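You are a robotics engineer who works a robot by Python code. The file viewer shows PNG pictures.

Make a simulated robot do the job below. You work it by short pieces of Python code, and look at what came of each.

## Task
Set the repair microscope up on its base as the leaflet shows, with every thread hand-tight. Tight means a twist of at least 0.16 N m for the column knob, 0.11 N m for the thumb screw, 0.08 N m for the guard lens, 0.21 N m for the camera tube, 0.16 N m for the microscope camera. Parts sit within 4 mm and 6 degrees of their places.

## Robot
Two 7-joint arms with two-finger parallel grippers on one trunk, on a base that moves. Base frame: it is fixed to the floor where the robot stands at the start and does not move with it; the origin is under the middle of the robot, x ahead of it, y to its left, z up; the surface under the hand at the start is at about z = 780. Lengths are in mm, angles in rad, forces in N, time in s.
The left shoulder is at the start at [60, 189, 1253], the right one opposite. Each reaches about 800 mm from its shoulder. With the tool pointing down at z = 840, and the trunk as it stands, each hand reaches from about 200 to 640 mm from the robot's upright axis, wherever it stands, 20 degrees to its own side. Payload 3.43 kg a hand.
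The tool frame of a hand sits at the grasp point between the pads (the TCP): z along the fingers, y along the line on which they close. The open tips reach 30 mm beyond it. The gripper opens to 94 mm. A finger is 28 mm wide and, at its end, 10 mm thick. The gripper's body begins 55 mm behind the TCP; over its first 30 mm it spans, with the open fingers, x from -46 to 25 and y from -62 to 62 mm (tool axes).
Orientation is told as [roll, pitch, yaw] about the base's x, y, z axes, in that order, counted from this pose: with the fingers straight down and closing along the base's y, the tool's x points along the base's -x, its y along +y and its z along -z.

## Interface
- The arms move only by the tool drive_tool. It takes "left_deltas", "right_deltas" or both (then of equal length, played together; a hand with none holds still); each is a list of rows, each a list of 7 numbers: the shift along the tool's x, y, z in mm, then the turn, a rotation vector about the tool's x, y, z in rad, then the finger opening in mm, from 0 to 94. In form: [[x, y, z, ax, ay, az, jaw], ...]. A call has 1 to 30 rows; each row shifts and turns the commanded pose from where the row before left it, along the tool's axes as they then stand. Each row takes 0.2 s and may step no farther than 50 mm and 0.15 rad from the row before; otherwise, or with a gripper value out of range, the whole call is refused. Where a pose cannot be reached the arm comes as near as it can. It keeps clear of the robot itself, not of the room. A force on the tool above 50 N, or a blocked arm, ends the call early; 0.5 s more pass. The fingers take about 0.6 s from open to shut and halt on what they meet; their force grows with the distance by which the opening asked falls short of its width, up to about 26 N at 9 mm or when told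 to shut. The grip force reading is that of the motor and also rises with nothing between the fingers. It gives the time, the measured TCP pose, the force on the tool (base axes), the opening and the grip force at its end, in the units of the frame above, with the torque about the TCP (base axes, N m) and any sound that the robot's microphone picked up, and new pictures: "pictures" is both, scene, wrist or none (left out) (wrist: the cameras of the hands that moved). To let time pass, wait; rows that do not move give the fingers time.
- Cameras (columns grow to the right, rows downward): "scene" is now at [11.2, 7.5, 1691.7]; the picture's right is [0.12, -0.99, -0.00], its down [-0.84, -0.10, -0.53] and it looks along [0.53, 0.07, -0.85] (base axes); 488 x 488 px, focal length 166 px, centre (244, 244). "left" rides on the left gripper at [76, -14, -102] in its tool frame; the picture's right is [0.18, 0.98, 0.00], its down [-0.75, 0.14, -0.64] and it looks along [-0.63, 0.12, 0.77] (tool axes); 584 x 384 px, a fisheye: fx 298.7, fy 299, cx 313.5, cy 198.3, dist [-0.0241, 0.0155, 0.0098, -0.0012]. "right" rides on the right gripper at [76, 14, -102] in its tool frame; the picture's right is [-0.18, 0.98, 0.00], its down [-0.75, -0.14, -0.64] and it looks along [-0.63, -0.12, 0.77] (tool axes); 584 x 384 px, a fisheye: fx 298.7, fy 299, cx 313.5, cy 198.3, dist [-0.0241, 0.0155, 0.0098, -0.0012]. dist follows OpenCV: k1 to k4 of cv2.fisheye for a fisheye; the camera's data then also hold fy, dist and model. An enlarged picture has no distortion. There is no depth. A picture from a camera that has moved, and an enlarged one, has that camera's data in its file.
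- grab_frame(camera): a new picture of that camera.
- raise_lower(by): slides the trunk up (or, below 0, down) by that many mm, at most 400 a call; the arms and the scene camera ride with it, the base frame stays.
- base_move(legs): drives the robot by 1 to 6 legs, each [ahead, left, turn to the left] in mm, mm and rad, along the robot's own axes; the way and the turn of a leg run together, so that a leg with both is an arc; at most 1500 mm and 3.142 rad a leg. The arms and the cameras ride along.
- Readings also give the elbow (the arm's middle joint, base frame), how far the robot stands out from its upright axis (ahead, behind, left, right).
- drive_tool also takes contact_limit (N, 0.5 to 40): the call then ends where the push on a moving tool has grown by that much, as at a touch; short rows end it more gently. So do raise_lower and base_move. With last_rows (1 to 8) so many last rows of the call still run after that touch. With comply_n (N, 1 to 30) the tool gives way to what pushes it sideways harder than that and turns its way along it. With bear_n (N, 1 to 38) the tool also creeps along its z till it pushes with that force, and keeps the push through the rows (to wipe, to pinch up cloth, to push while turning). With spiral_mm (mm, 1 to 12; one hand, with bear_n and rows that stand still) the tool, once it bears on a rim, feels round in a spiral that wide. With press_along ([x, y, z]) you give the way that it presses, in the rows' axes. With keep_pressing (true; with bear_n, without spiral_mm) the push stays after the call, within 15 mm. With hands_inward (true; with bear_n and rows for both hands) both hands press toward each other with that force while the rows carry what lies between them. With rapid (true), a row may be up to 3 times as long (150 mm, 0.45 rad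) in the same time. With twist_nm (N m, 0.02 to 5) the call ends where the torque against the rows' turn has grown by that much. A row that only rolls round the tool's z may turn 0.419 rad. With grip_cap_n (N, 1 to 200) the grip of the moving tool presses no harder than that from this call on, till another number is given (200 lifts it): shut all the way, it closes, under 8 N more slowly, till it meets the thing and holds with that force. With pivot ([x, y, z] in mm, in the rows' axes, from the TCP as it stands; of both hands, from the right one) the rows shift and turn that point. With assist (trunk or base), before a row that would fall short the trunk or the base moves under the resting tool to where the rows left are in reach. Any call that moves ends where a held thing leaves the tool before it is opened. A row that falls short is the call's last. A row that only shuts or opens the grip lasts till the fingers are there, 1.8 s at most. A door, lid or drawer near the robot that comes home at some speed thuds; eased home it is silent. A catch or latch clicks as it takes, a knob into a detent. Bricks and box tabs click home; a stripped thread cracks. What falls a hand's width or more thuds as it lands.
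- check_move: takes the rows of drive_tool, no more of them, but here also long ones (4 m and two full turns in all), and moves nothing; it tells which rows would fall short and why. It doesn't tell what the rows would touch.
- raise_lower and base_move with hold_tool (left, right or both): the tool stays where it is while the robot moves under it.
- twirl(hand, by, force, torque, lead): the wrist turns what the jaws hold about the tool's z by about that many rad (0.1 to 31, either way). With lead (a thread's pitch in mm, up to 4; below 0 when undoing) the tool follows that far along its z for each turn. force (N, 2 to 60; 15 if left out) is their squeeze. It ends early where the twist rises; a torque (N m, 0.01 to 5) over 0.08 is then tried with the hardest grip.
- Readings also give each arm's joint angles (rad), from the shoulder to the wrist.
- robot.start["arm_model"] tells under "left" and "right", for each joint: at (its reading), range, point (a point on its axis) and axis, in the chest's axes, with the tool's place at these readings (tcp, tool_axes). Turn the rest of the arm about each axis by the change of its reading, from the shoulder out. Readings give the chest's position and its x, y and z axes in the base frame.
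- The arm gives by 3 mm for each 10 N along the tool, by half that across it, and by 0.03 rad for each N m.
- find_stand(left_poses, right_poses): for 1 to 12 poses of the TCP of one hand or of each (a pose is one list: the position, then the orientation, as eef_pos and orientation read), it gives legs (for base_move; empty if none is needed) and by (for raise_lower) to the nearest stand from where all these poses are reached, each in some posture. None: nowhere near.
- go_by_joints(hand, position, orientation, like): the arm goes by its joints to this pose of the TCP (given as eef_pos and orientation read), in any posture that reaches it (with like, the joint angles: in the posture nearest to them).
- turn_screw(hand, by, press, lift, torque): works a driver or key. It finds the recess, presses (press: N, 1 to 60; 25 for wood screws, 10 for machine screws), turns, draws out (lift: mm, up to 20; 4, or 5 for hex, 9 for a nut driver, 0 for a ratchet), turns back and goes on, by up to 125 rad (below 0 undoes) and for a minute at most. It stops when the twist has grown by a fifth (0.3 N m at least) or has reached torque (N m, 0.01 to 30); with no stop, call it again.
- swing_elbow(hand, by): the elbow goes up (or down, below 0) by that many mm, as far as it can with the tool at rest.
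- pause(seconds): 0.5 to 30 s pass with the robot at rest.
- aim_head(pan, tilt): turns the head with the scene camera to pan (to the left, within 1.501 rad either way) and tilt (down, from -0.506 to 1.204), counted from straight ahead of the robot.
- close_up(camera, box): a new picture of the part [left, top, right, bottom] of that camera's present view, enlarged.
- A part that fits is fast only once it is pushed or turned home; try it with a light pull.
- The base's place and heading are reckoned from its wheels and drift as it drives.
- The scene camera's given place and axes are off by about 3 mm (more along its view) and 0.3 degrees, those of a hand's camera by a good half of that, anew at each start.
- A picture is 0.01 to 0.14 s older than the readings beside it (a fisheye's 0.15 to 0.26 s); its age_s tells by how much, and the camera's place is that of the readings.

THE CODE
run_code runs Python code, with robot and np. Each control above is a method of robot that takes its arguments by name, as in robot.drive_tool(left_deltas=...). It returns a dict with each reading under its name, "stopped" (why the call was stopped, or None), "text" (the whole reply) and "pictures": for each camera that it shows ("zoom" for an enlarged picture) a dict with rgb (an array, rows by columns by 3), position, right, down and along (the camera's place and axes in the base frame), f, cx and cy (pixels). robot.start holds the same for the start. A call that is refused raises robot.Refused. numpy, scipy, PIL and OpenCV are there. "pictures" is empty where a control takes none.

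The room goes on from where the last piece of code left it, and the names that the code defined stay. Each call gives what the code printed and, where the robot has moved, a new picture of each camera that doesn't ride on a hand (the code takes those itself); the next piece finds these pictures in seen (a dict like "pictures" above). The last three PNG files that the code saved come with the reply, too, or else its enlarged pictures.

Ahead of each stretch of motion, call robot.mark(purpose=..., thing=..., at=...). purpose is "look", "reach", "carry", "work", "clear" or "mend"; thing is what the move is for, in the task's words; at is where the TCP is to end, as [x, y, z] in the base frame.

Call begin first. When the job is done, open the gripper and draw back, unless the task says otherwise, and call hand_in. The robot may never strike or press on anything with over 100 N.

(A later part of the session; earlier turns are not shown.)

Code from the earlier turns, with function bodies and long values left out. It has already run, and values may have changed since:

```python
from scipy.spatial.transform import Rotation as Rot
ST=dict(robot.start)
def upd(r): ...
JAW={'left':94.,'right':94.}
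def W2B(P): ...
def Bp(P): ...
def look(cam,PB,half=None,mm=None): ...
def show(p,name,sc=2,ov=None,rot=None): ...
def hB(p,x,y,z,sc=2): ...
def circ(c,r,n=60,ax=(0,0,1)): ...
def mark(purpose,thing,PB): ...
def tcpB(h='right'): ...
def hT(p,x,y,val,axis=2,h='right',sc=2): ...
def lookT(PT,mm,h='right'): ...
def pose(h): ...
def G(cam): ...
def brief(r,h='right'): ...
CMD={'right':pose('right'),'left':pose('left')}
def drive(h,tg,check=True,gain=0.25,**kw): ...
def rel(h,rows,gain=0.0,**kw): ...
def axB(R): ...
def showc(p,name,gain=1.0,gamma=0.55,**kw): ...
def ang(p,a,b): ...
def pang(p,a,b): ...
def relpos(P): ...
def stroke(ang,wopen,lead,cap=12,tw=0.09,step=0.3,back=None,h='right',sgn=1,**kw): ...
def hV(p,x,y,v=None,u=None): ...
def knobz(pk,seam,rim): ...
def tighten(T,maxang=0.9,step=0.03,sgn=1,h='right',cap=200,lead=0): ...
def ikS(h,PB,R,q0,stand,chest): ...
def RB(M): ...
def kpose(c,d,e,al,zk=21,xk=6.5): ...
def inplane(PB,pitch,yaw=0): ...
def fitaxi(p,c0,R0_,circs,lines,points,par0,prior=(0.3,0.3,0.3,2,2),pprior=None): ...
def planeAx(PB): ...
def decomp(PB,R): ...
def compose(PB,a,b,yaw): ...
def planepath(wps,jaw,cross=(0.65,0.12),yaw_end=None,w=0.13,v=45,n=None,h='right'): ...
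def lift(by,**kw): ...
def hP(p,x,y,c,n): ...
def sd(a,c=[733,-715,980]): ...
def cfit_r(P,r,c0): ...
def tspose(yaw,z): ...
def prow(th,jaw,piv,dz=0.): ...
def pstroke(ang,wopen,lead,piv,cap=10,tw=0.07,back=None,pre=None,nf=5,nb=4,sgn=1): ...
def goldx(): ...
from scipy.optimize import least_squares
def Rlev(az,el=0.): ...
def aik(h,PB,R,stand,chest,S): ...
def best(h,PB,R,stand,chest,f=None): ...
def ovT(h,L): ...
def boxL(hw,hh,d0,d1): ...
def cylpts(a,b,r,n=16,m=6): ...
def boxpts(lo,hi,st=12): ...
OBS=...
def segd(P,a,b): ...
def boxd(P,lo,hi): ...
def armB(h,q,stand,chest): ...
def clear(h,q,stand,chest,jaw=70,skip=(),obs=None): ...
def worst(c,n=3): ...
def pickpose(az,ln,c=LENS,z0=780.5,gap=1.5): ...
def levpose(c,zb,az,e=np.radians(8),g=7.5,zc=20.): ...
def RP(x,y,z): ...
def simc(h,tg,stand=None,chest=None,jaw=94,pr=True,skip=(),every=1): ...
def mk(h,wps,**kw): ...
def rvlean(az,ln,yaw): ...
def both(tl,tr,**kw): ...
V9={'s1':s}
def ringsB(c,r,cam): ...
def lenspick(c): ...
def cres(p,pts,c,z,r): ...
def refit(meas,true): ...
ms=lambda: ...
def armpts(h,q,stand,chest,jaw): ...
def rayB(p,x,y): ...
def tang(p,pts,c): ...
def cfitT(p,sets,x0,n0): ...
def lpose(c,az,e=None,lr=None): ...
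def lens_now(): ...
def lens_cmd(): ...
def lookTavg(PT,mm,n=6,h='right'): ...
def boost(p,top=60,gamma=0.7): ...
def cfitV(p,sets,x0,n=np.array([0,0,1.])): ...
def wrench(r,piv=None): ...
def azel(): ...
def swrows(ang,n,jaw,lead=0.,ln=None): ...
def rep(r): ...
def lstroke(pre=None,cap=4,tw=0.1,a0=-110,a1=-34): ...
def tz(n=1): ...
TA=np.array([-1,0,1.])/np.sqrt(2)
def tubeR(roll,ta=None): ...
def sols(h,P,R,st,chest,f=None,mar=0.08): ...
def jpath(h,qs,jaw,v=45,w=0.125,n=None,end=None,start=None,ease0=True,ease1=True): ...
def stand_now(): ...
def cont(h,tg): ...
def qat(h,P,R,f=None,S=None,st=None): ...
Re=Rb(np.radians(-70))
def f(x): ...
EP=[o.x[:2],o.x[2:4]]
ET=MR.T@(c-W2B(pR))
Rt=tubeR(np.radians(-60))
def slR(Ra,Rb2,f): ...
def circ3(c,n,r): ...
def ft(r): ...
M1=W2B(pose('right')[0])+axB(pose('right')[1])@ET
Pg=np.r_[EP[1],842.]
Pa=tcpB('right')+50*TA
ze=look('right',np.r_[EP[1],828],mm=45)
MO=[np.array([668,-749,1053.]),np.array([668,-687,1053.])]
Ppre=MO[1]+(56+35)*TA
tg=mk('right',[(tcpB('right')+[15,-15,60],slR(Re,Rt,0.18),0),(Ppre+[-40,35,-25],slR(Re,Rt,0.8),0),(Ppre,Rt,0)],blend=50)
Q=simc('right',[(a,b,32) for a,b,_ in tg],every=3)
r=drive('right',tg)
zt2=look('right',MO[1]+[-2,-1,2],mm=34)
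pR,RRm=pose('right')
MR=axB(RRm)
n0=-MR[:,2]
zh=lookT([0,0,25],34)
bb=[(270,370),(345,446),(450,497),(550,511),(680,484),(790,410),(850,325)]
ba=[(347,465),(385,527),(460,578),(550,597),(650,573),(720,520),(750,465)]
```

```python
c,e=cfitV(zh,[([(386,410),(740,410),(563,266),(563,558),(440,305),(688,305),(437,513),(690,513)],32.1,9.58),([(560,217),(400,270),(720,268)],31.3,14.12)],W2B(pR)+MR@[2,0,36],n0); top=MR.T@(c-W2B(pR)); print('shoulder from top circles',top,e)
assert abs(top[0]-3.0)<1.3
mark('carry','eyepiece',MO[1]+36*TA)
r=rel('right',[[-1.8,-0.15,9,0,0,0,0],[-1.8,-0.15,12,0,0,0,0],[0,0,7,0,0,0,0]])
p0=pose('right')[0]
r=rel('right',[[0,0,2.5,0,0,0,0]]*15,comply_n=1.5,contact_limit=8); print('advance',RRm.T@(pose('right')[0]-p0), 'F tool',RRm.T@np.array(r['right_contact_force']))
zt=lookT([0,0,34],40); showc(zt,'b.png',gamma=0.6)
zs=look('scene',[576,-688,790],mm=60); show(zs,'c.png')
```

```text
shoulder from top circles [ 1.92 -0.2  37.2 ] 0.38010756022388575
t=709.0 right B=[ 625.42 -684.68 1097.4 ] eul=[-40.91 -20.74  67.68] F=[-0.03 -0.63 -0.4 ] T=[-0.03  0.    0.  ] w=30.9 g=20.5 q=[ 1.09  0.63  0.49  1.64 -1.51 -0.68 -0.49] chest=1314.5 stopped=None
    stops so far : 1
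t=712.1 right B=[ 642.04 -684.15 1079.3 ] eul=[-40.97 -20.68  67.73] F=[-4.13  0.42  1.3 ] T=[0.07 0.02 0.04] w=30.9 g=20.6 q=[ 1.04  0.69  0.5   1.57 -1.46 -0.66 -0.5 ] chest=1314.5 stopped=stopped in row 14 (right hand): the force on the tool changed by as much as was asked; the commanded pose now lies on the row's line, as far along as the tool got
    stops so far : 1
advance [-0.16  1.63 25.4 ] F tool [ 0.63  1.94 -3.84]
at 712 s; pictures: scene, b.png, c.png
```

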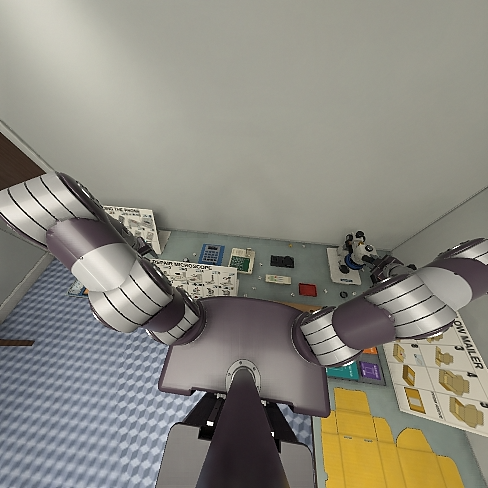

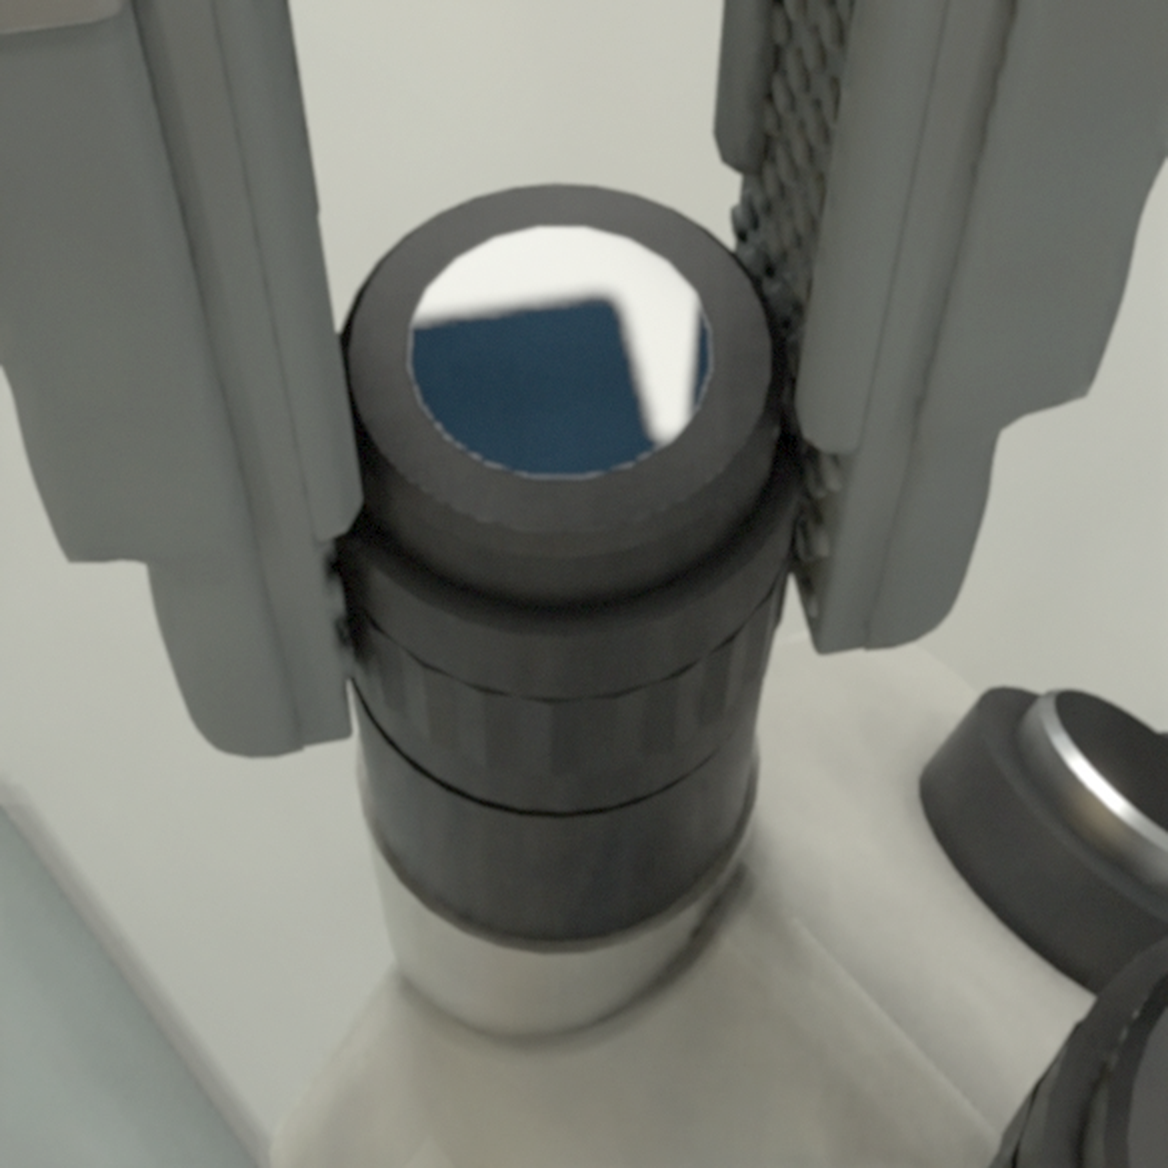

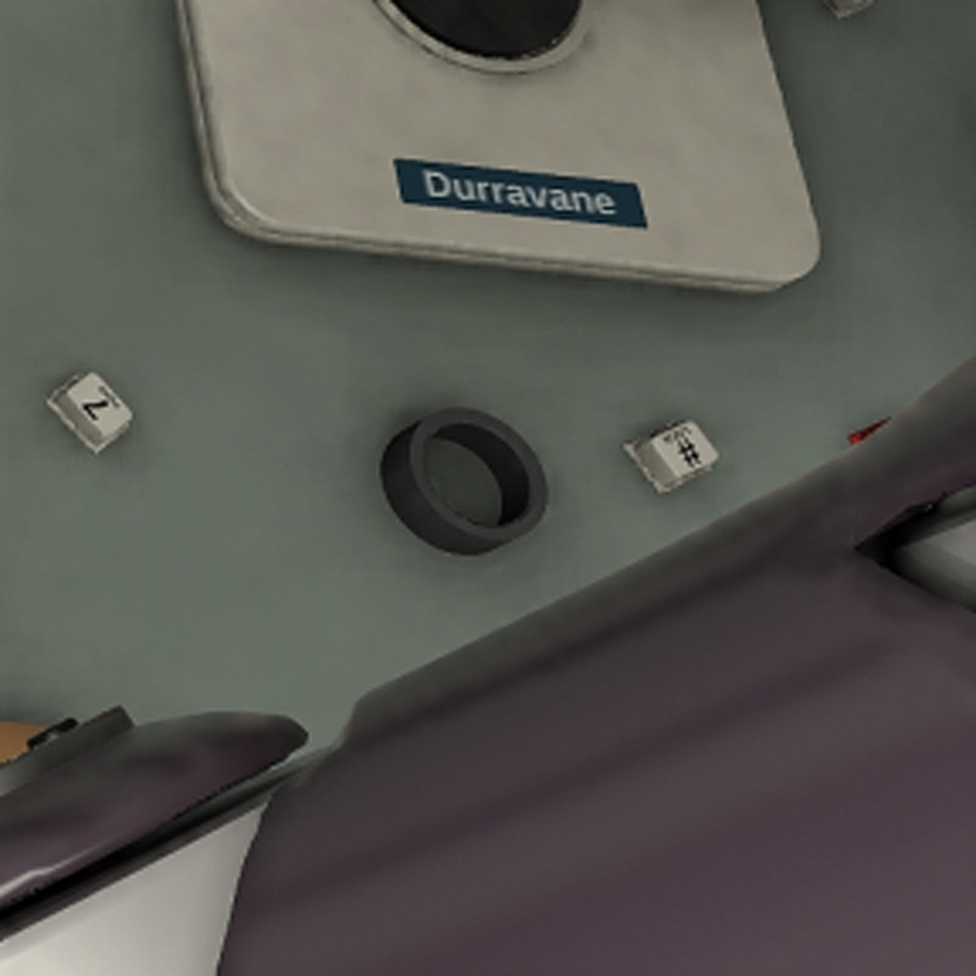

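```python
CA_=hB(zs,479,473,799)[:2]; KC=hB(zs,672,456,786)[:2]; print(CA_,KC, hB(zs,92,412,786))
M2=W2B(pose('right')[0])+axB(pose('right')[1])@[2.5,0,36.5]; print('mouth L',M2)
MO=[np.array([668,-749,1053.]),np.array([668,-686.5,1053.])]
OBS['ep1']=cylpts(MO[0],MO[0]+32*TA,16); OBS['ep2']=cylpts(MO[1],MO[1]+32*TA,16); OBS['key2']=cylpts(np.r_[KC,783],np.r_[KC,791],12); OBS['eyep']=boxpts([420,-580,800],[492,-220,807],10)
st=stand_now(); ch=ST['chest position'][2]
def cuppick(c,az,ln): 
    a=np.radians(az); return pickpose(a,np.radians(ln),c=np.array(c)-4*np.array([np.cos(a),np.sin(a)]),gap=2)
for nm,c,opts in (('A',CA_,[(-20,30),(-35,32),(0,28),(20,25),(-50,35)]),('B',(448,-122),[(90,20),(90,28),(75,25),(105,25)])):
  for az,ln in opts:
    P,R=cuppick(c,az,ln); s=sols('right',P,R,st,ch,lambda q:q[5]<0)
    c_=clear('right',s[2],st,ch,48,skip=('cup',)); c_.pop('table'); print(nm,az,ln,np.round(P),s,worst(c_,3))
def cupR(CN,roll):
    "tool orientation that puts the held axis CN along the tube"
    R0_=axB(tubeR(roll)); a=Rot.align_vectors([[0,0,-1.]],[CN])[0].as_matrix(); return RB(R0_@a)
ln=np.radians(28); CN=np.array([-np.sin(ln),0,-np.cos(ln)]); CT=np.array([14,0,30.])+2*-CN+4*np.array([-np.cos(ln),0,np.sin(ln)])
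for k in (0,1):
  for roll in (-120,-90,-60,-30,0,45,90,180):
    R=cupR(CN,np.radians(roll)); P=MO[k]+24.6*TA-axB(R)@CT; s=sols('right',P,R,st,ch,lambda q:q[5]<0)
    print(k,roll,np.round(axB(R)[:,2],2),s,None if s is None else worst(clear('right',s[2],st,ch,48,skip=('ep%d'%(k+1),)),2))
```

```text
[ 579.31 -682.87] [ 595.42 -745.74] [ 588.37 -583.42  786.  ]
mouth L [ 666.75 -685.61 1052.92]
A -20 30 [ 573. -681.  815.] (np.float64(2.72), np.float64(3.12), array([ 1.05,  1.33,  0.64,  1.07, -0.83, -0.45,  0.15]), np.float64(1.02)) [('key2', 14, 't2'), ('base', 34, 't1'), ('key', 45, 'f1')]
A -35 32 [ 573. -678.  815.] (np.float64(2.76), np.float64(3.2), array([ 0.98,  1.33,  0.64,  1.15, -0.38, -0.54,  0.01]), np.float64(1.02)) [('key2', 20, 't2'), ('base', 27, 't1'), ('eyep', 41, 'cam')]
A 0 28 [ 574. -683.  816.] (np.float64(2.64), np.float64(3.0), array([ 1.09,  1.37,  0.6 ,  0.95, -1.53, -0.43,  0.49]), np.float64(0.91)) [('key2', 18, 't2'), ('base', 41, 't1'), ('key', 48, 't1')]
A 20 25 [ 576. -684.  816.] (np.float64(2.56), np.float64(2.88), array([ 1.09,  1.53,  0.3 ,  1.02, -2.05, -0.49,  0.68]), np.float64(0.75)) [('key2', 23, 'f2'), ('base', 34, 't2'), ('key', 39, 't1')]
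A -50 35 [ 573. -675.  815.] (np.float64(2.8), np.float64(3.28), array([ 0.89,  1.39,  0.55,  1.26, -0.01, -0.67, -0.  ]), np.float64(1.0)) [('base', 26, 't1'), ('key2', 29, 't2'), ('eyep', 32, 'cam')]
B 90 20 [ 448. -123.  815.] (np.float64(3.24), np.float64(3.64), array([-0.8 ,  1.29,  0.66,  1.62, -0.38, -0.71, -0.45]), np.float64(0.95)) [('leaf', 22, 'hous'), ('eyep', 67, 'cam'), ('tray', 215, 'cam')]
B 90 28 [ 448. -128.  816.] (np.float64(3.32), np.float64(3.72), array([-0.68,  1.38,  0.61,  1.66, -0.49, -0.88, -0.5 ]), np.float64(0.91)) [('leaf', 27, 't1'), ('eyep', 50, 'cam'), ('tray', 197, 'cam')]
B 75 25 [ 447. -126.  816.] (np.float64(3.36), np.float64(3.76), array([-0.83,  1.31,  0.72,  1.61, -0.25, -0.91, -0.28]), np.float64(0.93)) [('leaf', 15, 't1'), ('eyep', 58, 'hous2'), ('tray', 230, 'cam')]
B 105 25 [ 449. -126.  816.] (np.float64(3.2), np.float64(3.64), array([-0.67,  1.28,  0.7 ,  1.54, -0.67, -0.68, -0.57]), np.float64(0.95)) [('leaf', 24, 'hous'), ('eyep', 57, 'cam'), ('tray', 190, 'cam')]
0 -120 [ 0.46  0.41 -0.79] (np.float64(1.96), np.float64(2.2), array([ 1.13,  1.14,  0.16,  0.9 , -2.47, -1.24, -0.58]), np.float64(0.39)) [('ep2', 19, 't2'), ('tubes', 27, 't1')]
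0 -90 [ 0.62  0.47 -0.62] (np.float64(2.0), np.float64(2.28), array([ 1.2 ,  1.2 ,  0.21,  0.83, -2.26, -1.35, -0.25]), np.float64(0.6)) [('tubes', 27, 't1'), ('ep2', 32, 't1')]
0 -60 [ 0.79  0.41 -0.46] (np.float64(2.12), np.float64(2.4), array([ 1.26,  1.13,  0.4 ,  0.83, -2.02, -1.34,  0.04]), np.float64(0.66)) [('ep2', 21, 't1'), ('tubes', 27, 't1')]
0 -30 [ 0.91  0.23 -0.34] (np.float64(2.24), np.float64(2.6), array([ 1.29,  1.05,  0.47,  1.04, -1.74, -1.27,  0.23]), np.float64(0.74)) [('ep2', 12, 't1'), ('tubes', 28, 't1')]
0 0 [ 0.96 -0.   -0.29] (np.float64(2.36), np.float64(2.8), array([ 1.27,  0.82,  0.82,  1.04, -1.44, -1.17,  0.48]), np.float64(0.83)) [('ep2', 11, 't1'), ('tubes', 26, 't1')]
0 45 [ 0.86 -0.33 -0.39] (np.float64(2.6), np.float64(3.0), array([ 1.16,  0.75,  0.63,  1.54, -0.88, -1.02,  0.76]), np.float64(0.99)) [('ep2', 19, 't1'), ('tubes', 26, 't1')]
0 90 [ 0.62 -0.47 -0.62] (np.float64(2.52), np.float64(2.92), array([ 1.  ,  0.58,  0.64,  1.62, -0.48, -0.62,  1.31]), np.float64(0.89)) [('tubes', 27, 't2'), ('ep2', 41, 't1')]
0 180 [ 0.29 -0.   -0.96] (np.float64(2.28), np.float64(2.4), array([ 0.99,  0.93,  0.05,  1.43, -2.71, -0.62, -1.32]), np.float64(0.15)) [('ep2', 11, 't2'), ('tubes', 27, 't2')]
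1 -120 [ 0.46  0.41 -0.79] (np.float64(2.08), np.float64(2.44), array([ 1.08,  0.97,  0.16,  1.32, -2.38, -1.03, -0.72]), np.float64(0.49)) [('tubes', 26, 't2'), ('ep1', 31, 't1')]
1 -90 [ 0.62  0.47 -0.62] (np.float64(2.12), np.float64(2.52), array([ 1.16,  0.96,  0.34,  1.18, -2.18, -1.18, -0.43]), np.float64(0.69)) [('tubes', 29, 't1'), ('ep1', 41, 't2')]
1 -60 [ 0.79  0.41 -0.46] (np.float64(2.24), np.float64(2.64), array([ 1.22,  0.94,  0.46,  1.2 , -1.93, -1.23, -0.18]), np.float64(0.78)) [('ep1', 28, 't2'), ('tubes', 29, 't1')]
1 -30 [ 0.91  0.23 -0.34] (np.float64(2.36), np.float64(2.84), array([ 1.24,  0.96,  0.41,  1.43, -1.62, -1.22, -0.02]), np.float64(0.79)) [('ep1', 16, 't2'), ('tubes', 26, 't1')]
1 0 [ 0.96 -0.   -0.29] (np.float64(2.6), np.float64(3.04), array([ 1.22,  0.77,  0.73,  1.43, -1.3 , -1.2 ,  0.22]), np.float64(0.8)) [('ep1', 18, 't2'), ('tubes', 24, 't2')]
1 45 [ 0.86 -0.33 -0.39] (np.float64(2.8), np.float64(3.2), array([ 1.08,  0.63,  0.75,  1.7 , -0.73, -1.12,  0.62]), np.float64(0.86)) [('ep1', 13, 't2'), ('tubes', 27, 't1')]
1 90 [ 0.62 -0.47 -0.62] (np.float64(2.68), np.float64(3.08), array([ 0.89,  0.44,  0.78,  1.75, -0.29, -0.72,  1.2 ]), np.float64(0.75)) [('tubes', 25, 't1'), ('ep1', 32, 't1')]
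1 180 [ 0.29 -0.   -0.96] (np.float64(2.28), np.float64(2.56), array([ 0.91,  0.81,  0.06,  1.7 , -2.59, -0.46, -1.39]), np.float64(0.27)) [('ep1', 15, 't1'), ('tubes', 27, 't1')]
at 712 s; pictures: none, as the robot has not moved
```

```python
CMD['right']=pose('right')
Pg,Rg=cuppick(CA_,-35,30); Pp=Pg+[-12,8,48]
p0=tcpB('right'); Pa=p0+46*TA
tg=[(Bp(p0+1.5*TA),CMD['right'][1],46)]
JAW['right']=46
tg+=mk('right',[(Pa,CMD['right'][1],46),(Pa+[-55,10,-50],slR(CMD['right'][1],Rg,0.45),48),(Pp+[-15,8,60],slR(CMD['right'][1],Rg,0.9),50),(Pp,Rg,50)],blend=22)
Q=simc('right',tg)
```

```text
0 [ 641. -683. 1081.] [ 1.05  0.69  0.5   1.57 -1.46 -0.66 -0.5 ] [0.] [('ep2', 6, 't1'), ('tubes', 7, 't1')]
1 [ 627. -683. 1095.] [ 1.08  0.64  0.49  1.62 -1.5  -0.67 -0.49] [0.] [('ep2', 6, 't1'), ('tubes', 26, 't1')]
2 [ 605. -683. 1108.] [ 1.12  0.58  0.5   1.69 -1.5  -0.68 -0.47] [0.] [('ep2', 20, 't2'), ('ep1', 30, 't2')]
3 [ 595. -681. 1099.] [ 1.13  0.57  0.54  1.72 -1.4  -0.66 -0.46] [0.] [('ep2', 20, 't2'), ('ep1', 28, 't2')]
4 [ 585. -679. 1090.] [ 1.14  0.55  0.57  1.74 -1.3  -0.65 -0.45] [0.] [('ep2', 22, 't2'), ('ep1', 31, 't2')]
5 [ 575. -677. 1081.] [ 1.15  0.55  0.6   1.76 -1.2  -0.64 -0.44] [0.] [('ep2', 22, 't2'), ('ep1', 39, 't2')]
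6 [ 565. -675. 1072.] [ 1.15  0.54  0.63  1.78 -1.11 -0.63 -0.42] [0.] [('ep2', 30, 't2'), ('ep1', 45, 't2')]
7 [ 556. -674. 1062.] [ 1.16  0.54  0.66  1.79 -1.02 -0.63 -0.39] [0.] [('ep2', 43, 't2'), ('ep1', 53, 't2')]
8 [ 553. -672. 1040.] [ 1.14  0.58  0.69  1.76 -0.89 -0.63 -0.38] [0.] [('ep2', 58, 't2'), ('ep1', 65, 't2')]
9 [ 552. -670. 1015.] [ 1.12  0.64  0.72  1.72 -0.77 -0.63 -0.36] [0.] [('ep2', 77, 't2'), ('tubes', 83, 't2')]
10 [ 550. -668.  990.] [ 1.09  0.7   0.74  1.67 -0.67 -0.63 -0.32] [0.] [('ep2', 76, 'hous'), ('ep1', 90, 'hous')]
11 [ 549. -666.  965.] [ 1.07  0.77  0.75  1.62 -0.57 -0.62 -0.26] [0.] [('ep2', 82, 'hous'), ('tubes', 96, 'hous')]
12 [ 548. -664.  940.] [ 1.05  0.85  0.75  1.57 -0.49 -0.61 -0.19] [0.] [('ep2', 93, 'hous'), ('tubes', 100, 'hous')]
13 [ 550. -665.  909.] [ 1.02  0.95  0.74  1.48 -0.42 -0.58 -0.11] [0.] [('cup', 79, 't2'), ('key', 93, 't1')]
14 [ 558. -669.  878.] [ 1.    1.07  0.7   1.38 -0.39 -0.54 -0.04] [0.] [('cup', 47, 't2'), ('table', 64, 't1')]
15 [ 562. -671.  863.] [ 0.98  1.13  0.68  1.33 -0.37 -0.52 -0.  ] [0.] [('cup', 32, 't2'), ('table', 50, 't1')]
at 712 s; pictures: none, as the robot has not moved
```

```python
mark('reach','eyecup',Pg)
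r=drive('right',tg); brief(r)
zc=look('right',np.r_[CA_,790],mm=45); showc(zc,'a.png',gamma=0.6,ov=[circ(np.r_[CA_,799],19),circ(np.r_[CA_,780.5],19)]); V9['cupA']=zc
showc(zc,'b.png',gamma=0.5,gain=1.3)
```

```text
t=715.7 right B=[ 564.86 -672.68  863.5 ] eul=[ -0.11 -30.14 -35.06] F=[-0.13 -0.06  1.1 ] T=[-0.03 -0.01 -0.02] w=49.9 g=0.1 q=[ 0.98  1.13  0.69  1.33 -0.36 -0.53 -0.  ] chest=1315.4 stopped=None
    stops so far : 1
at 716 s; pictures: scene, a.png, b.png
```

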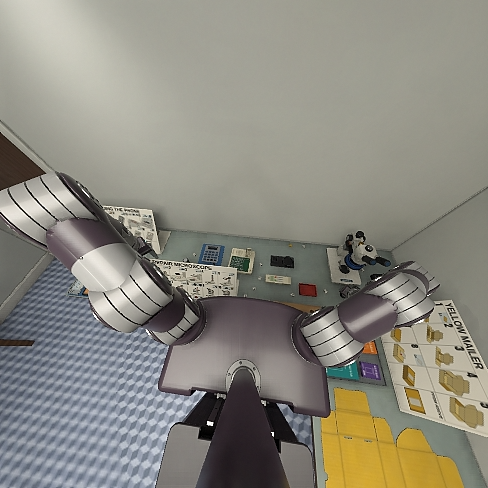

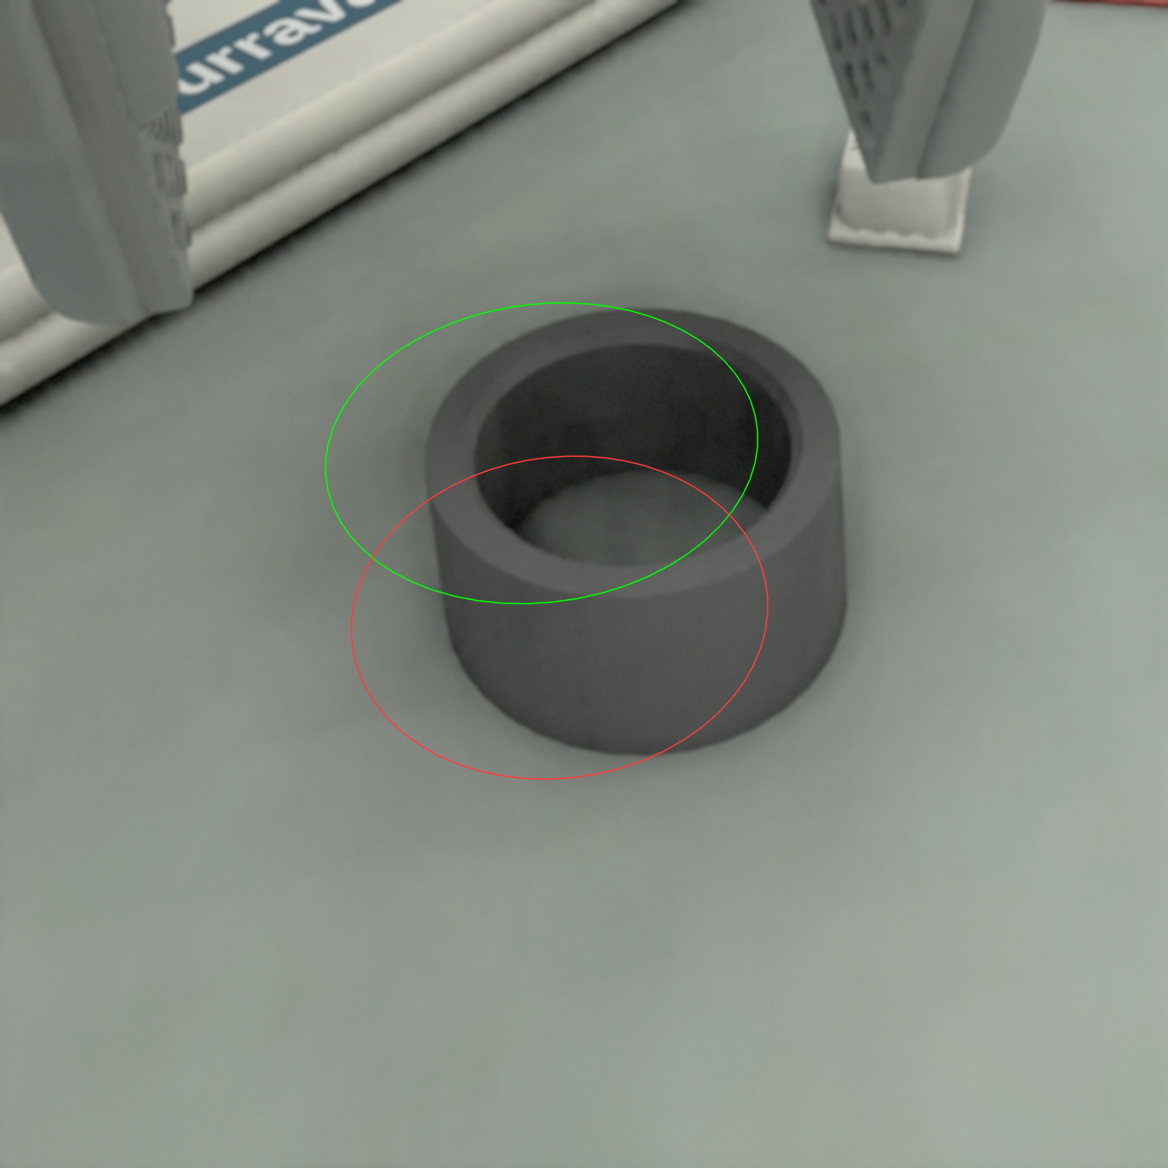

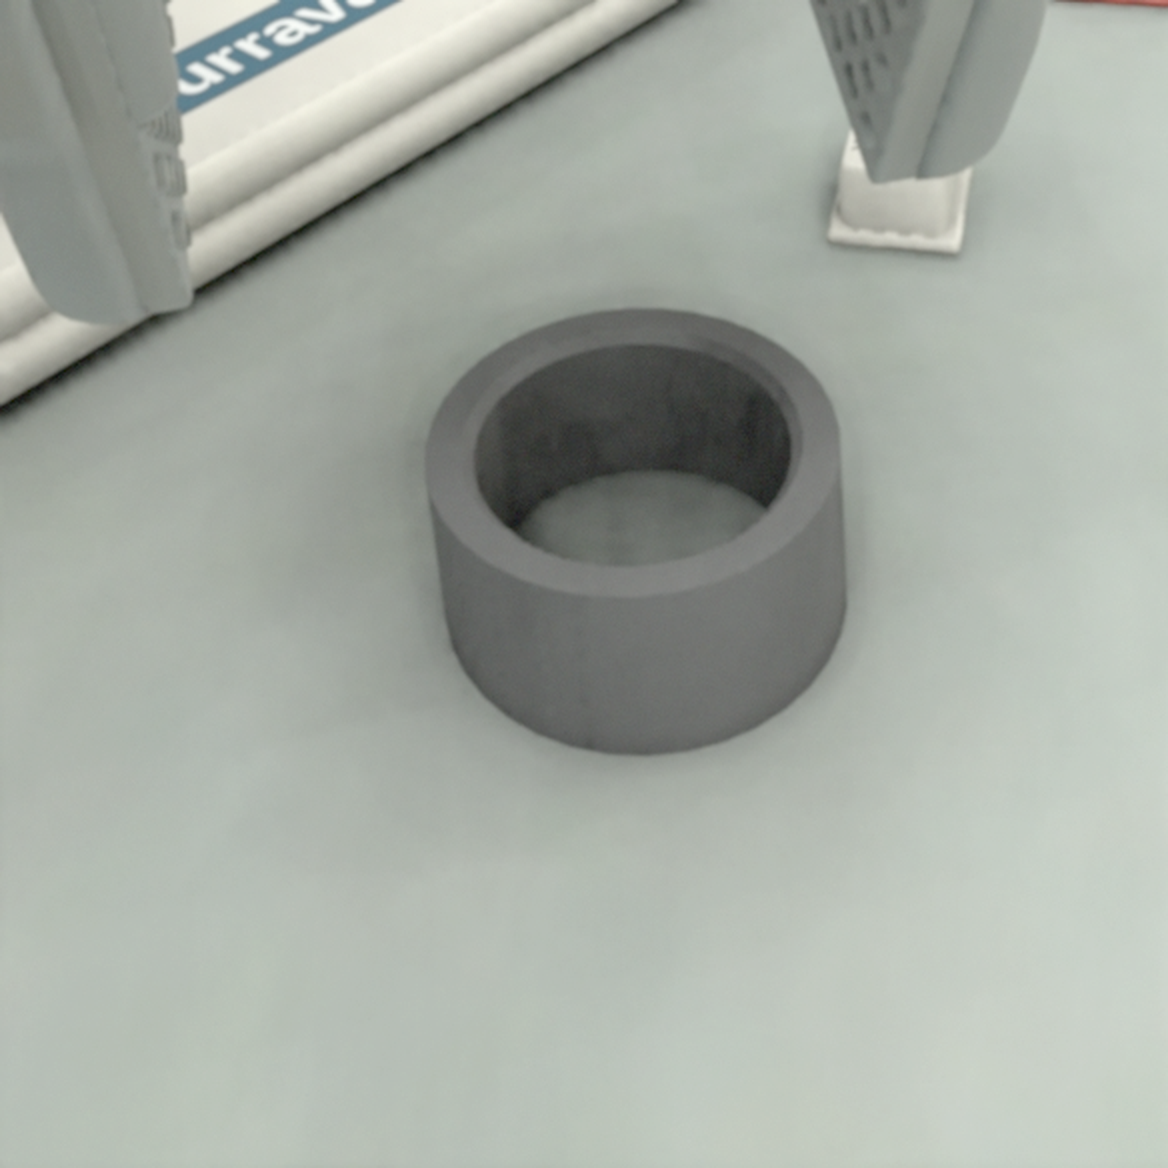

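```python
to=[(426,462),(452,388),(530,331),(645,307),(760,333),(825,390),(840,440),(800,535),(720,580),(625,597),(520,577),(450,525)]
ti=[(475,460),(790,445),(640,344)]; bo=[(447,625),(490,700),(570,745),(650,755),(750,730),(820,675),(847,605)]
o=least_squares(lambda x:np.r_[cres(zc,to,x[:2],x[2],x[3]),cres(zc,bo,x[:2],780.5,x[3]),cres(zc,ti,x[:2],x[2]-1,x[4])],[575,-688,798,18,14]); print(o.x,np.abs(o.fun).max())
CA_=o.x[:2]; CH,CR=o.x[2]-780.5,o.x[3]
print('key',hB(zc,830,240,781),hB(zc,960,250,781))
Pg,Rg=cuppick(CA_,-35,30)
tg=mk('right',[(Pg+[-3,2,22],Rg,50),(Pg,Rg,50)],v=13,blend=8); Q=simc('right',tg,skip=('cup',),every=2)
mark('reach','eyecup',Pg)
r=drive('right',tg,contact_limit=4); brief(r)
if r['stopped'] is None:
    r=rel('right',[[0,0,0,0,0,0,0]],grip_cap_n=24)
zc=look('right',np.r_[CA_,790],mm=40); showc(zc,'a.png',gamma=0.6); V9['cupAh']=zc
```

```text
[ 574.55 -689.35  797.33   18.38   14.04] 0.18582955421531366
key [ 593.13 -741.82  781.  ] [ 580.5  -749.32  781.  ]
0 [ 563. -674.  858.] [ 0.99  1.15  0.68  1.3  -0.38 -0.52  0.  ] [0.1] [('table', 45, 't1'), ('base', 54, 't1')]
2 [ 566. -682.  838.] [ 0.99  1.25  0.64  1.22 -0.41 -0.49  0.03] [0.] [('table', 25, 't1'), ('key2', 34, 't2')]
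4 [ 568. -685.  819.] [ 0.99  1.33  0.61  1.15 -0.42 -0.47  0.04] [0.1] [('table', 6, 't1'), ('key2', 18, 't2')]
5 [ 569. -685.  815.] [ 0.99  1.34  0.6   1.14 -0.42 -0.47  0.04] [0.] [('table', 2, 't1'), ('key2', 16, 't2')]
t=718.2 right B=[ 571.9  -686.88  814.7 ] eul=[  0.   -30.02 -35.06] F=[-0.3   0.33 -0.4 ] T=[ 0.01 -0.01 -0.02] w=49.9 g=0.0 q=[ 0.99  1.34  0.61  1.14 -0.41 -0.47  0.04] chest=1315.4 stopped=None
    stops so far : 1
t=719.4 right B=[ 572.13 -686.86  814.9 ] eul=[ -0.17 -29.97 -35.06] F=[0.04 0.09 0.3 ] T=[-0.   -0.01 -0.02] w=34.3 g=25.7 q=[ 0.99  1.34  0.61  1.14 -0.41 -0.47  0.04] chest=1315.4 stopped=None
    left_mean force : [-0.02, 0.02, 0.37]
    right_mean force : [-0.05, 0.16, -0.02]
    stops so far : 1
at 719 s; pictures: scene, a.png
```

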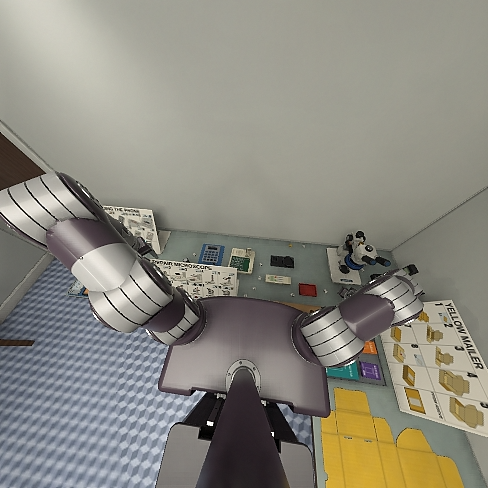

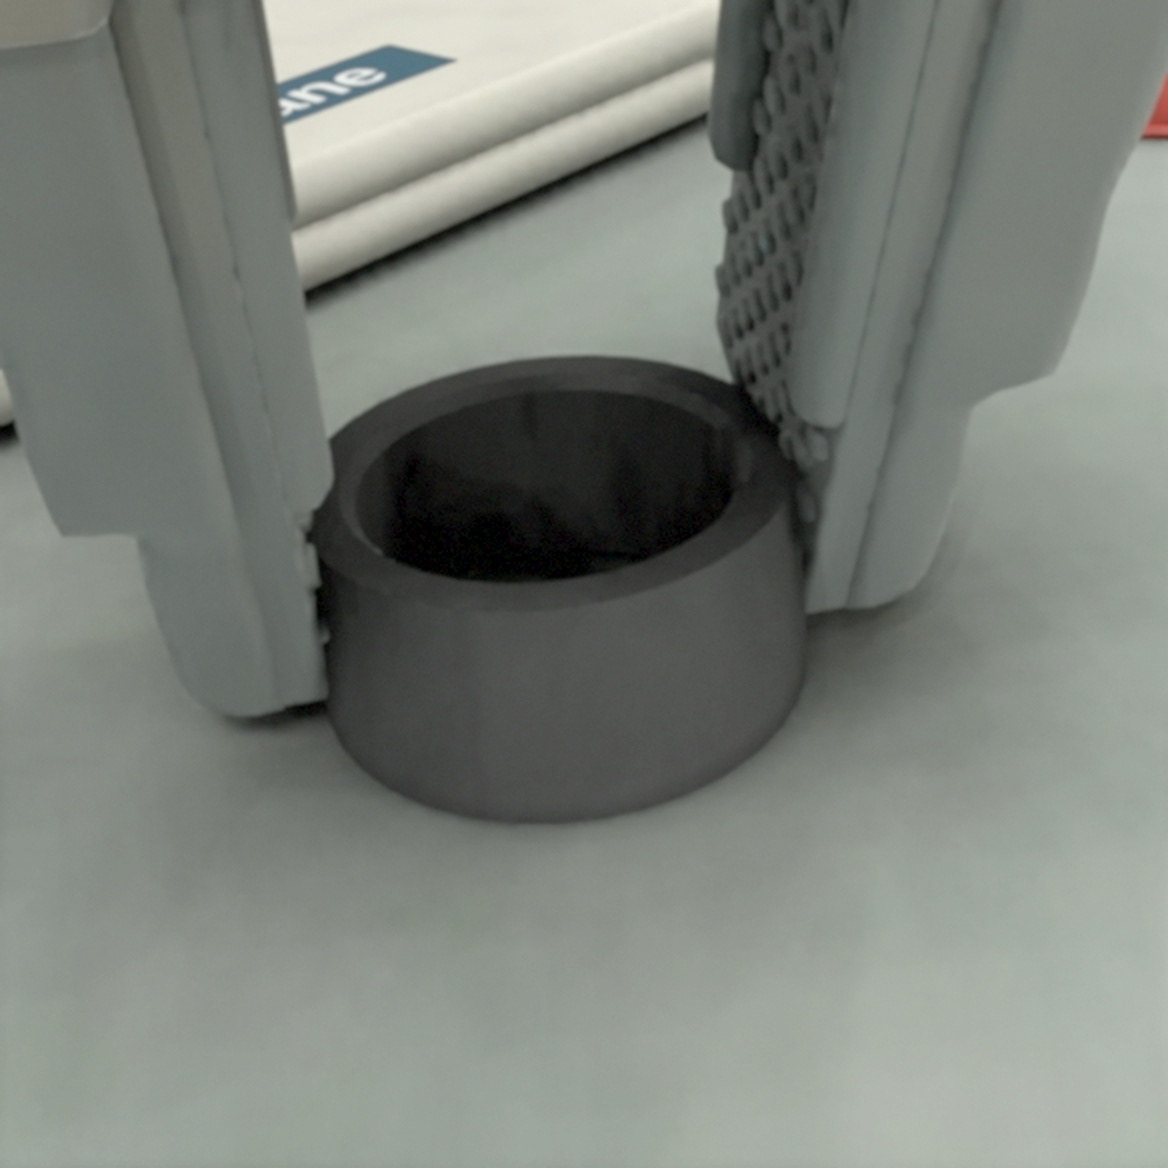

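```python
pR,RRm=pose('right'); MR=axB(RRm)
sets=[([(360,418),(460,370),(580,355),(700,376),(795,470),(760,530),(650,588),(520,610),(400,594)],CH,CR),([(330,705),(380,775),(470,815),(540,823),(650,807),(750,755),(806,660)],0,CR),([(354,503),(737,465),(570,390)],CH-1,14.04)]
c,n,_,e=cfitT(zc,sets,np.r_[CA_,780.5],[0,0,1.]); print(c,n,e)
c,e=cfitV(zc,sets,c); print(c,e)
CT=MR.T@(c-W2B(pR)); CN=MR.T@np.array([0,0,1.]); print(CT,CN)
CMD['right']=pose('right')
for roll in (45,60,75):
    R=cupR(CN,np.radians(roll)); P=MO[0]+24.6*TA-axB(R)@CT; s=sols('right',P,R,st,ch,lambda q:q[5]<0)
    print(roll,s,worst(clear('right',s[2],st,ch,46,skip=('ep1',)),2))
Rc_=cupR(CN,np.radians(60)); Ppre=MO[0]+(32+25)*TA-axB(Rc_)@CT
p0=tcpB('right')
tg=mk('right',[(p0+[-8,2,50],CMD['right'][1],0),(p0+[-30,-15,200],slR(CMD['right'][1],Rc_,0.5),0),(Ppre+[-35,8,-8],slR(CMD['right'][1],Rc_,0.92),0),(Ppre,Rc_,0)],blend=35)
Q=simc('right',[(a,b,36) for a,b,_ in tg],skip=('cup',))
print([round(float(min(np.linalg.norm(OBS[k]-(W2B(a)+axB(b)@CT),axis=1).min() for k in ('ep1','ep2')))) for a,b,_ in tg])
```

```text
[ 575.73 -689.67  779.52] [ 0. -0.  1.] 0.3200442325363217
[ 575.86 -689.8   779.44] 0.3416370321025533
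[12.07  0.09 34.57] [-0.5  -0.   -0.87]
45 (np.float64(2.64), np.float64(3.04), array([ 1.16,  0.79,  0.57,  1.6 , -0.83, -1.07,  0.71]), np.float64(0.94)) [('ep2', 21, 't1'), ('tubes', 28, 't1')]
60 (np.float64(2.64), np.float64(3.04), array([ 1.1 ,  0.71,  0.6 ,  1.65, -0.66, -0.97,  0.87]), np.float64(0.92)) [('ep2', 28, 't1'), ('tubes', 29, 't1')]
75 (np.float64(2.6), np.float64(3.0), array([ 1.04,  0.63,  0.64,  1.65, -0.51, -0.82,  1.05]), np.float64(0.91)) [('tubes', 29, 't1'), ('ep2', 34, 't1')]
0 [ 567. -685.  836.] [ 0.99  1.26  0.63  1.21 -0.41 -0.48  0.03] [0.] [('table', 23, 't1'), ('key2', 32, 't2')]
1 [ 560. -686.  878.] [ 1.02  1.1   0.67  1.35 -0.45 -0.52  0.07] [0.] [('table', 64, 't2'), ('key2', 70, 't2')]
2 [ 554. -690.  920.] [ 1.08  0.98  0.68  1.47 -0.56 -0.61  0.19] [0.] [('ep2', 81, 'hous'), ('tubes', 83, 'hous')]
3 [ 548. -695.  962.] [ 1.14  0.87  0.68  1.58 -0.65 -0.7   0.31] [0.] [('ep2', 64, 'hous'), ('tubes', 80, 'hous')]
4 [ 543. -700. 1002.] [ 1.19  0.77  0.67  1.68 -0.73 -0.77  0.43] [0.] [('ep2', 74, 'f1'), ('tubes', 80, 't1')]
5 [ 546. -709. 1038.] [ 1.22  0.7   0.65  1.74 -0.78 -0.84  0.55] [0.] [('ep2', 54, 't1'), ('ep1', 59, 't1')]
6 [ 555. -721. 1069.] [ 1.23  0.66  0.62  1.76 -0.81 -0.9   0.68] [0.] [('ep1', 40, 't1'), ('ep2', 43, 't1')]
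7 [ 563. -732. 1101.] [ 1.23  0.63  0.6   1.78 -0.81 -0.95  0.79] [0.] [('ep1', 43, 't1'), ('ep2', 44, 't1')]
8 [ 586. -740. 1113.] [ 1.18  0.63  0.58  1.76 -0.75 -0.97  0.86] [0.] [('ep1', 33, 't1'), ('ep2', 43, 't1')]
9 [ 600. -743. 1116.] [ 1.15  0.65  0.57  1.74 -0.72 -0.97  0.88] [0.] [('ep1', 26, 't2'), ('ep2', 44, 't1')]
[256, 219, 182, 149, 120, 92, 64, 47, 33, 25]
at 719 s; pictures: none, as the robot has not moved
```

```python
Rc_=cupR(CN,np.radians(68)); Ppre=MO[0]+(32+25)*TA-axB(Rc_)@CT
tg=mk('right',[(p0+[-8,2,50],CMD['right'][1],0),(p0+[-34,-15,200],slR(CMD['right'][1],Rc_,0.5),0),(Ppre+[-38,8,-6],slR(CMD['right'][1],Rc_,0.92),0),(Ppre,Rc_,0)],blend=35,v=36)
mark('carry','eyecup',MO[0]+24.6*TA-axB(Rc_)@CT)
r=drive('right',tg); brief(r)
zt=look('right',MO[0]+40*TA,mm=45); showc(zt,'a.png',gamma=0.55,ov=[circ3(MO[0]+32*TA,TA,9.58),circ3(MO[0]+24.6*TA,TA,16),circ3(tcpB('right')+axB(pose('right')[1])@CT,axB(pose('right')[1])@CN,CR)]); showc(zt,'b.png',gamma=0.5); V9['cupA2']=zt
```

```text
t=722.3 right B=[ 599.26 -742.75 1117.8 ] eul=[ 53.97 -35.35 -98.71] F=[-0.19  0.61 -0.1 ] T=[-0.04  0.01 -0.03] w=34.3 g=26.1 q=[ 1.13  0.61  0.56  1.77 -0.65 -0.91  0.99] chest=1315.4 stopped=None
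    stops so far : 1
at 722 s; pictures: scene, a.png, b.png
```

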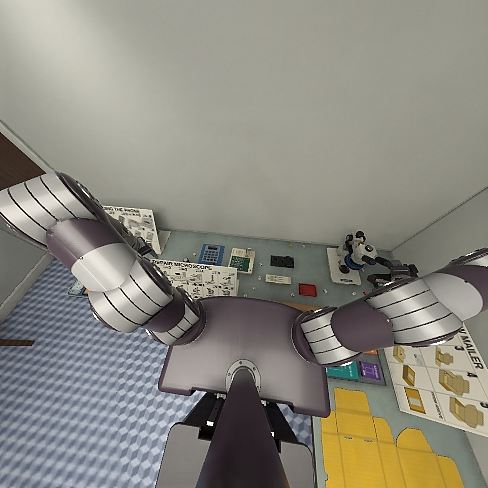

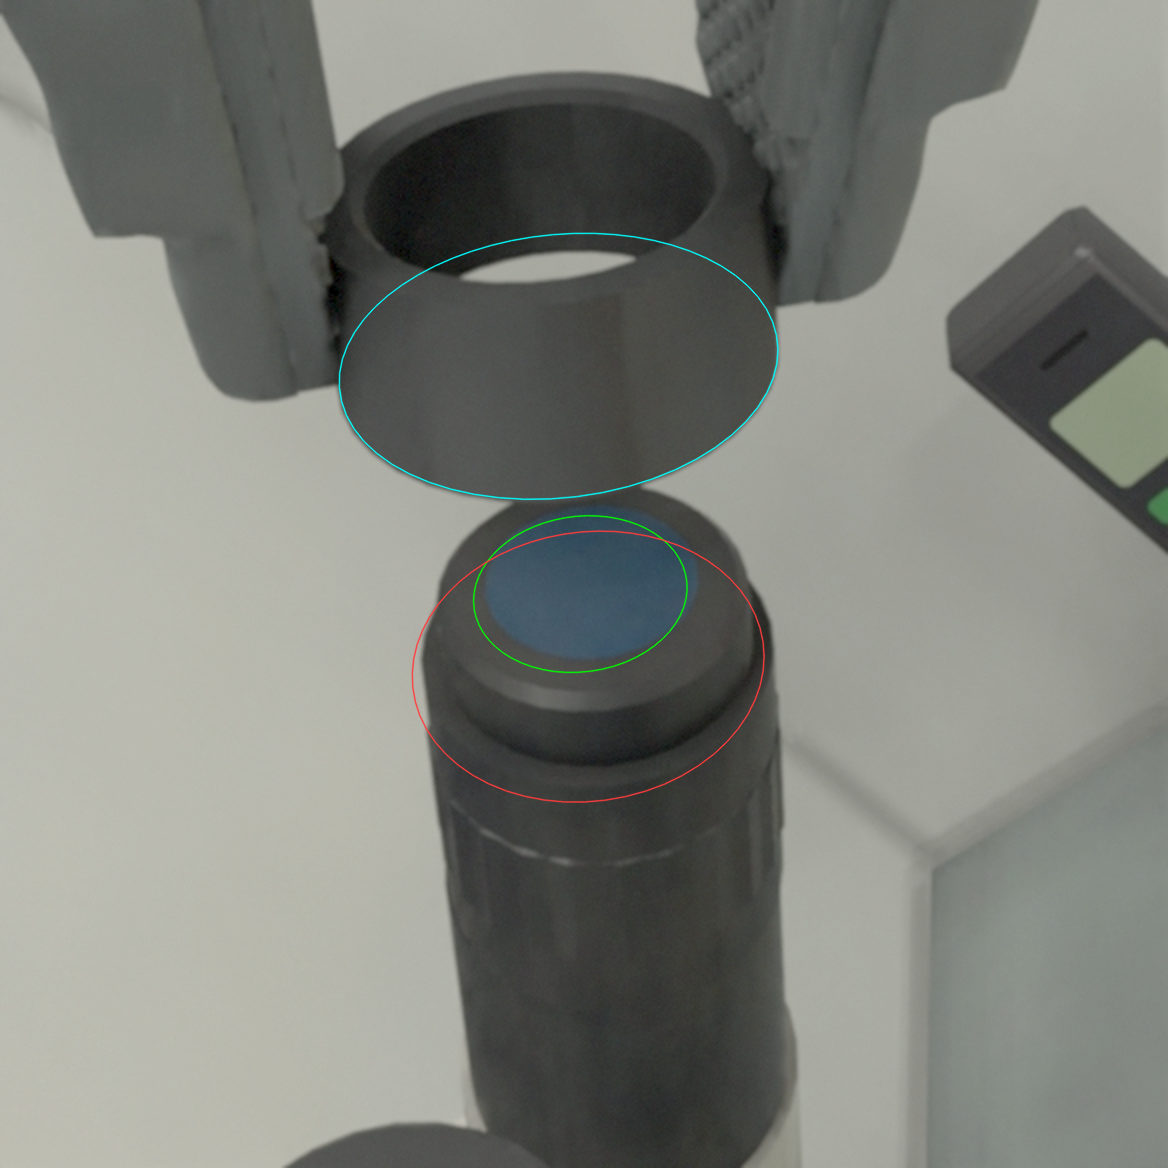

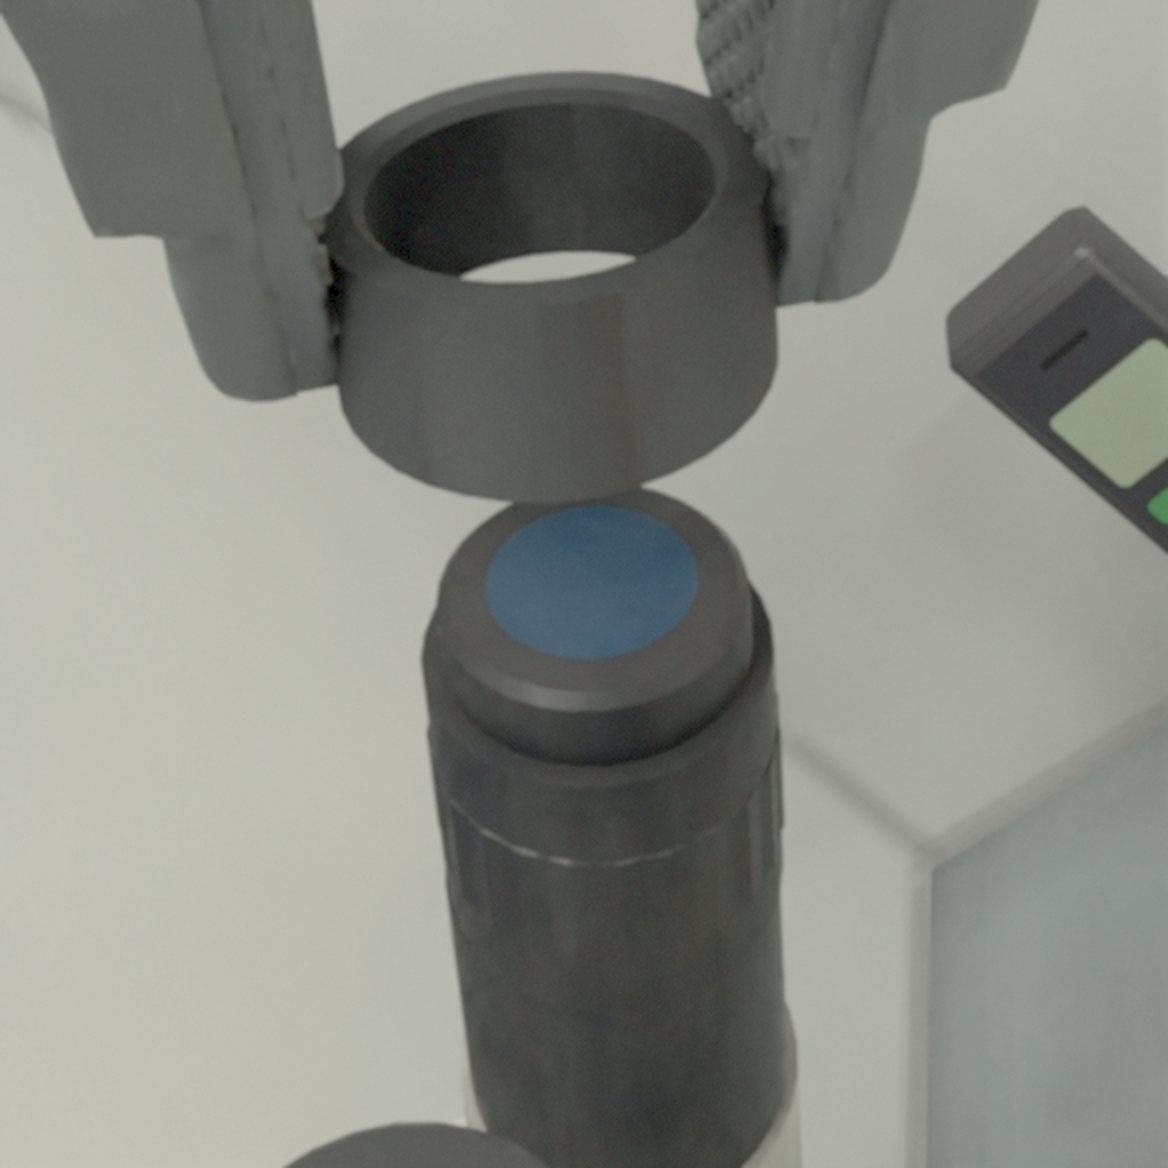

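```python
pR,RRm=pose('right'); MR=axB(RRm)
sets=[([(485,588),(698,577),(595,505),(590,659),(515,530),(670,524),(515,637),(668,631)],32.1,9.58),([(422,660),(773,645),(600,788)],24.6,15.9),([(437,615),(752,605),(590,711)],30.8,14.12)]
c,e=cfitV(zt,sets,MO[0],TA); print(c,e)
top=c+32.1*TA; cb_=W2B(pR)+MR@CT; d=top-cb_; ax=d@TA; print('along',ax,'lateral',d-ax*TA,'cup axis',MR@CN)
d0=MO[0]+32.1*TA-cb_; print('prior lateral',d0-(d0@TA)*TA)
```

```text
[ 666.49 -749.46 1053.04] 0.2366239186787962
along -24.62289580754539 lateral [-0.39 -0.9  -0.39] cup axis [-0.71 -0.    0.7 ]
prior lateral [ 0.34 -0.44  0.34]
at 722 s; pictures: none, as the robot has not moved
```

```python
dT=MR.T@(-TA); lat=MR.T@np.array([-0.2,-0.8,-0.2])
r=rel('right',[list(7*dT+lat/2)+[0,0,0,0],list(9*dT+lat/2)+[0,0,0,0],list(5*dT)+[0,0,0,0]])
mark('work','eyecup',MO[0]+24.6*TA-axB(Rc_)@CT)
p0=tcpB('right')
r=rel('right',[list(1.3*dT)+[0,0,0,0]]*14,comply_n=1.5,contact_limit=11); d=tcpB('right')-p0; print('advance',-d@TA,d-(d@TA)*TA)
zt=lookT(CT+3*CN,40); showc(zt,'a.png',gamma=0.5)
```

```text
t=723.5 right B=[ 613.08 -744.46 1102.4 ] eul=[ 53.92 -35.35 -98.77] F=[0.74 0.25 0.4 ] T=[ 0.01 -0.01 -0.02] w=34.3 g=26.3 q=[ 1.09  0.67  0.56  1.71 -0.61 -0.9   0.98] chest=1315.4 stopped=None
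    stops so far : 1
t=726.9 right B=[ 621.52 -745.37 1094.1 ] eul=[ 54.55 -35.29 -98.88] F=[-3.36 -0.09  2.8 ] T=[ 0.02 -0.02  0.05] w=34.3 g=25.9 q=[ 1.07  0.7   0.56  1.68 -0.59 -0.91  0.98] chest=1315.5 stopped=stopped in row 14 (right hand): the force on the tool changed by as much as was asked; the commanded pose now lies on the row's line, as far along as the tool got
    heard : snap
    stops so far : 1
advance 10.950940925633518 [ 0.02 -1.07  0.02]
at 727 s; pictures: scene, a.png
```

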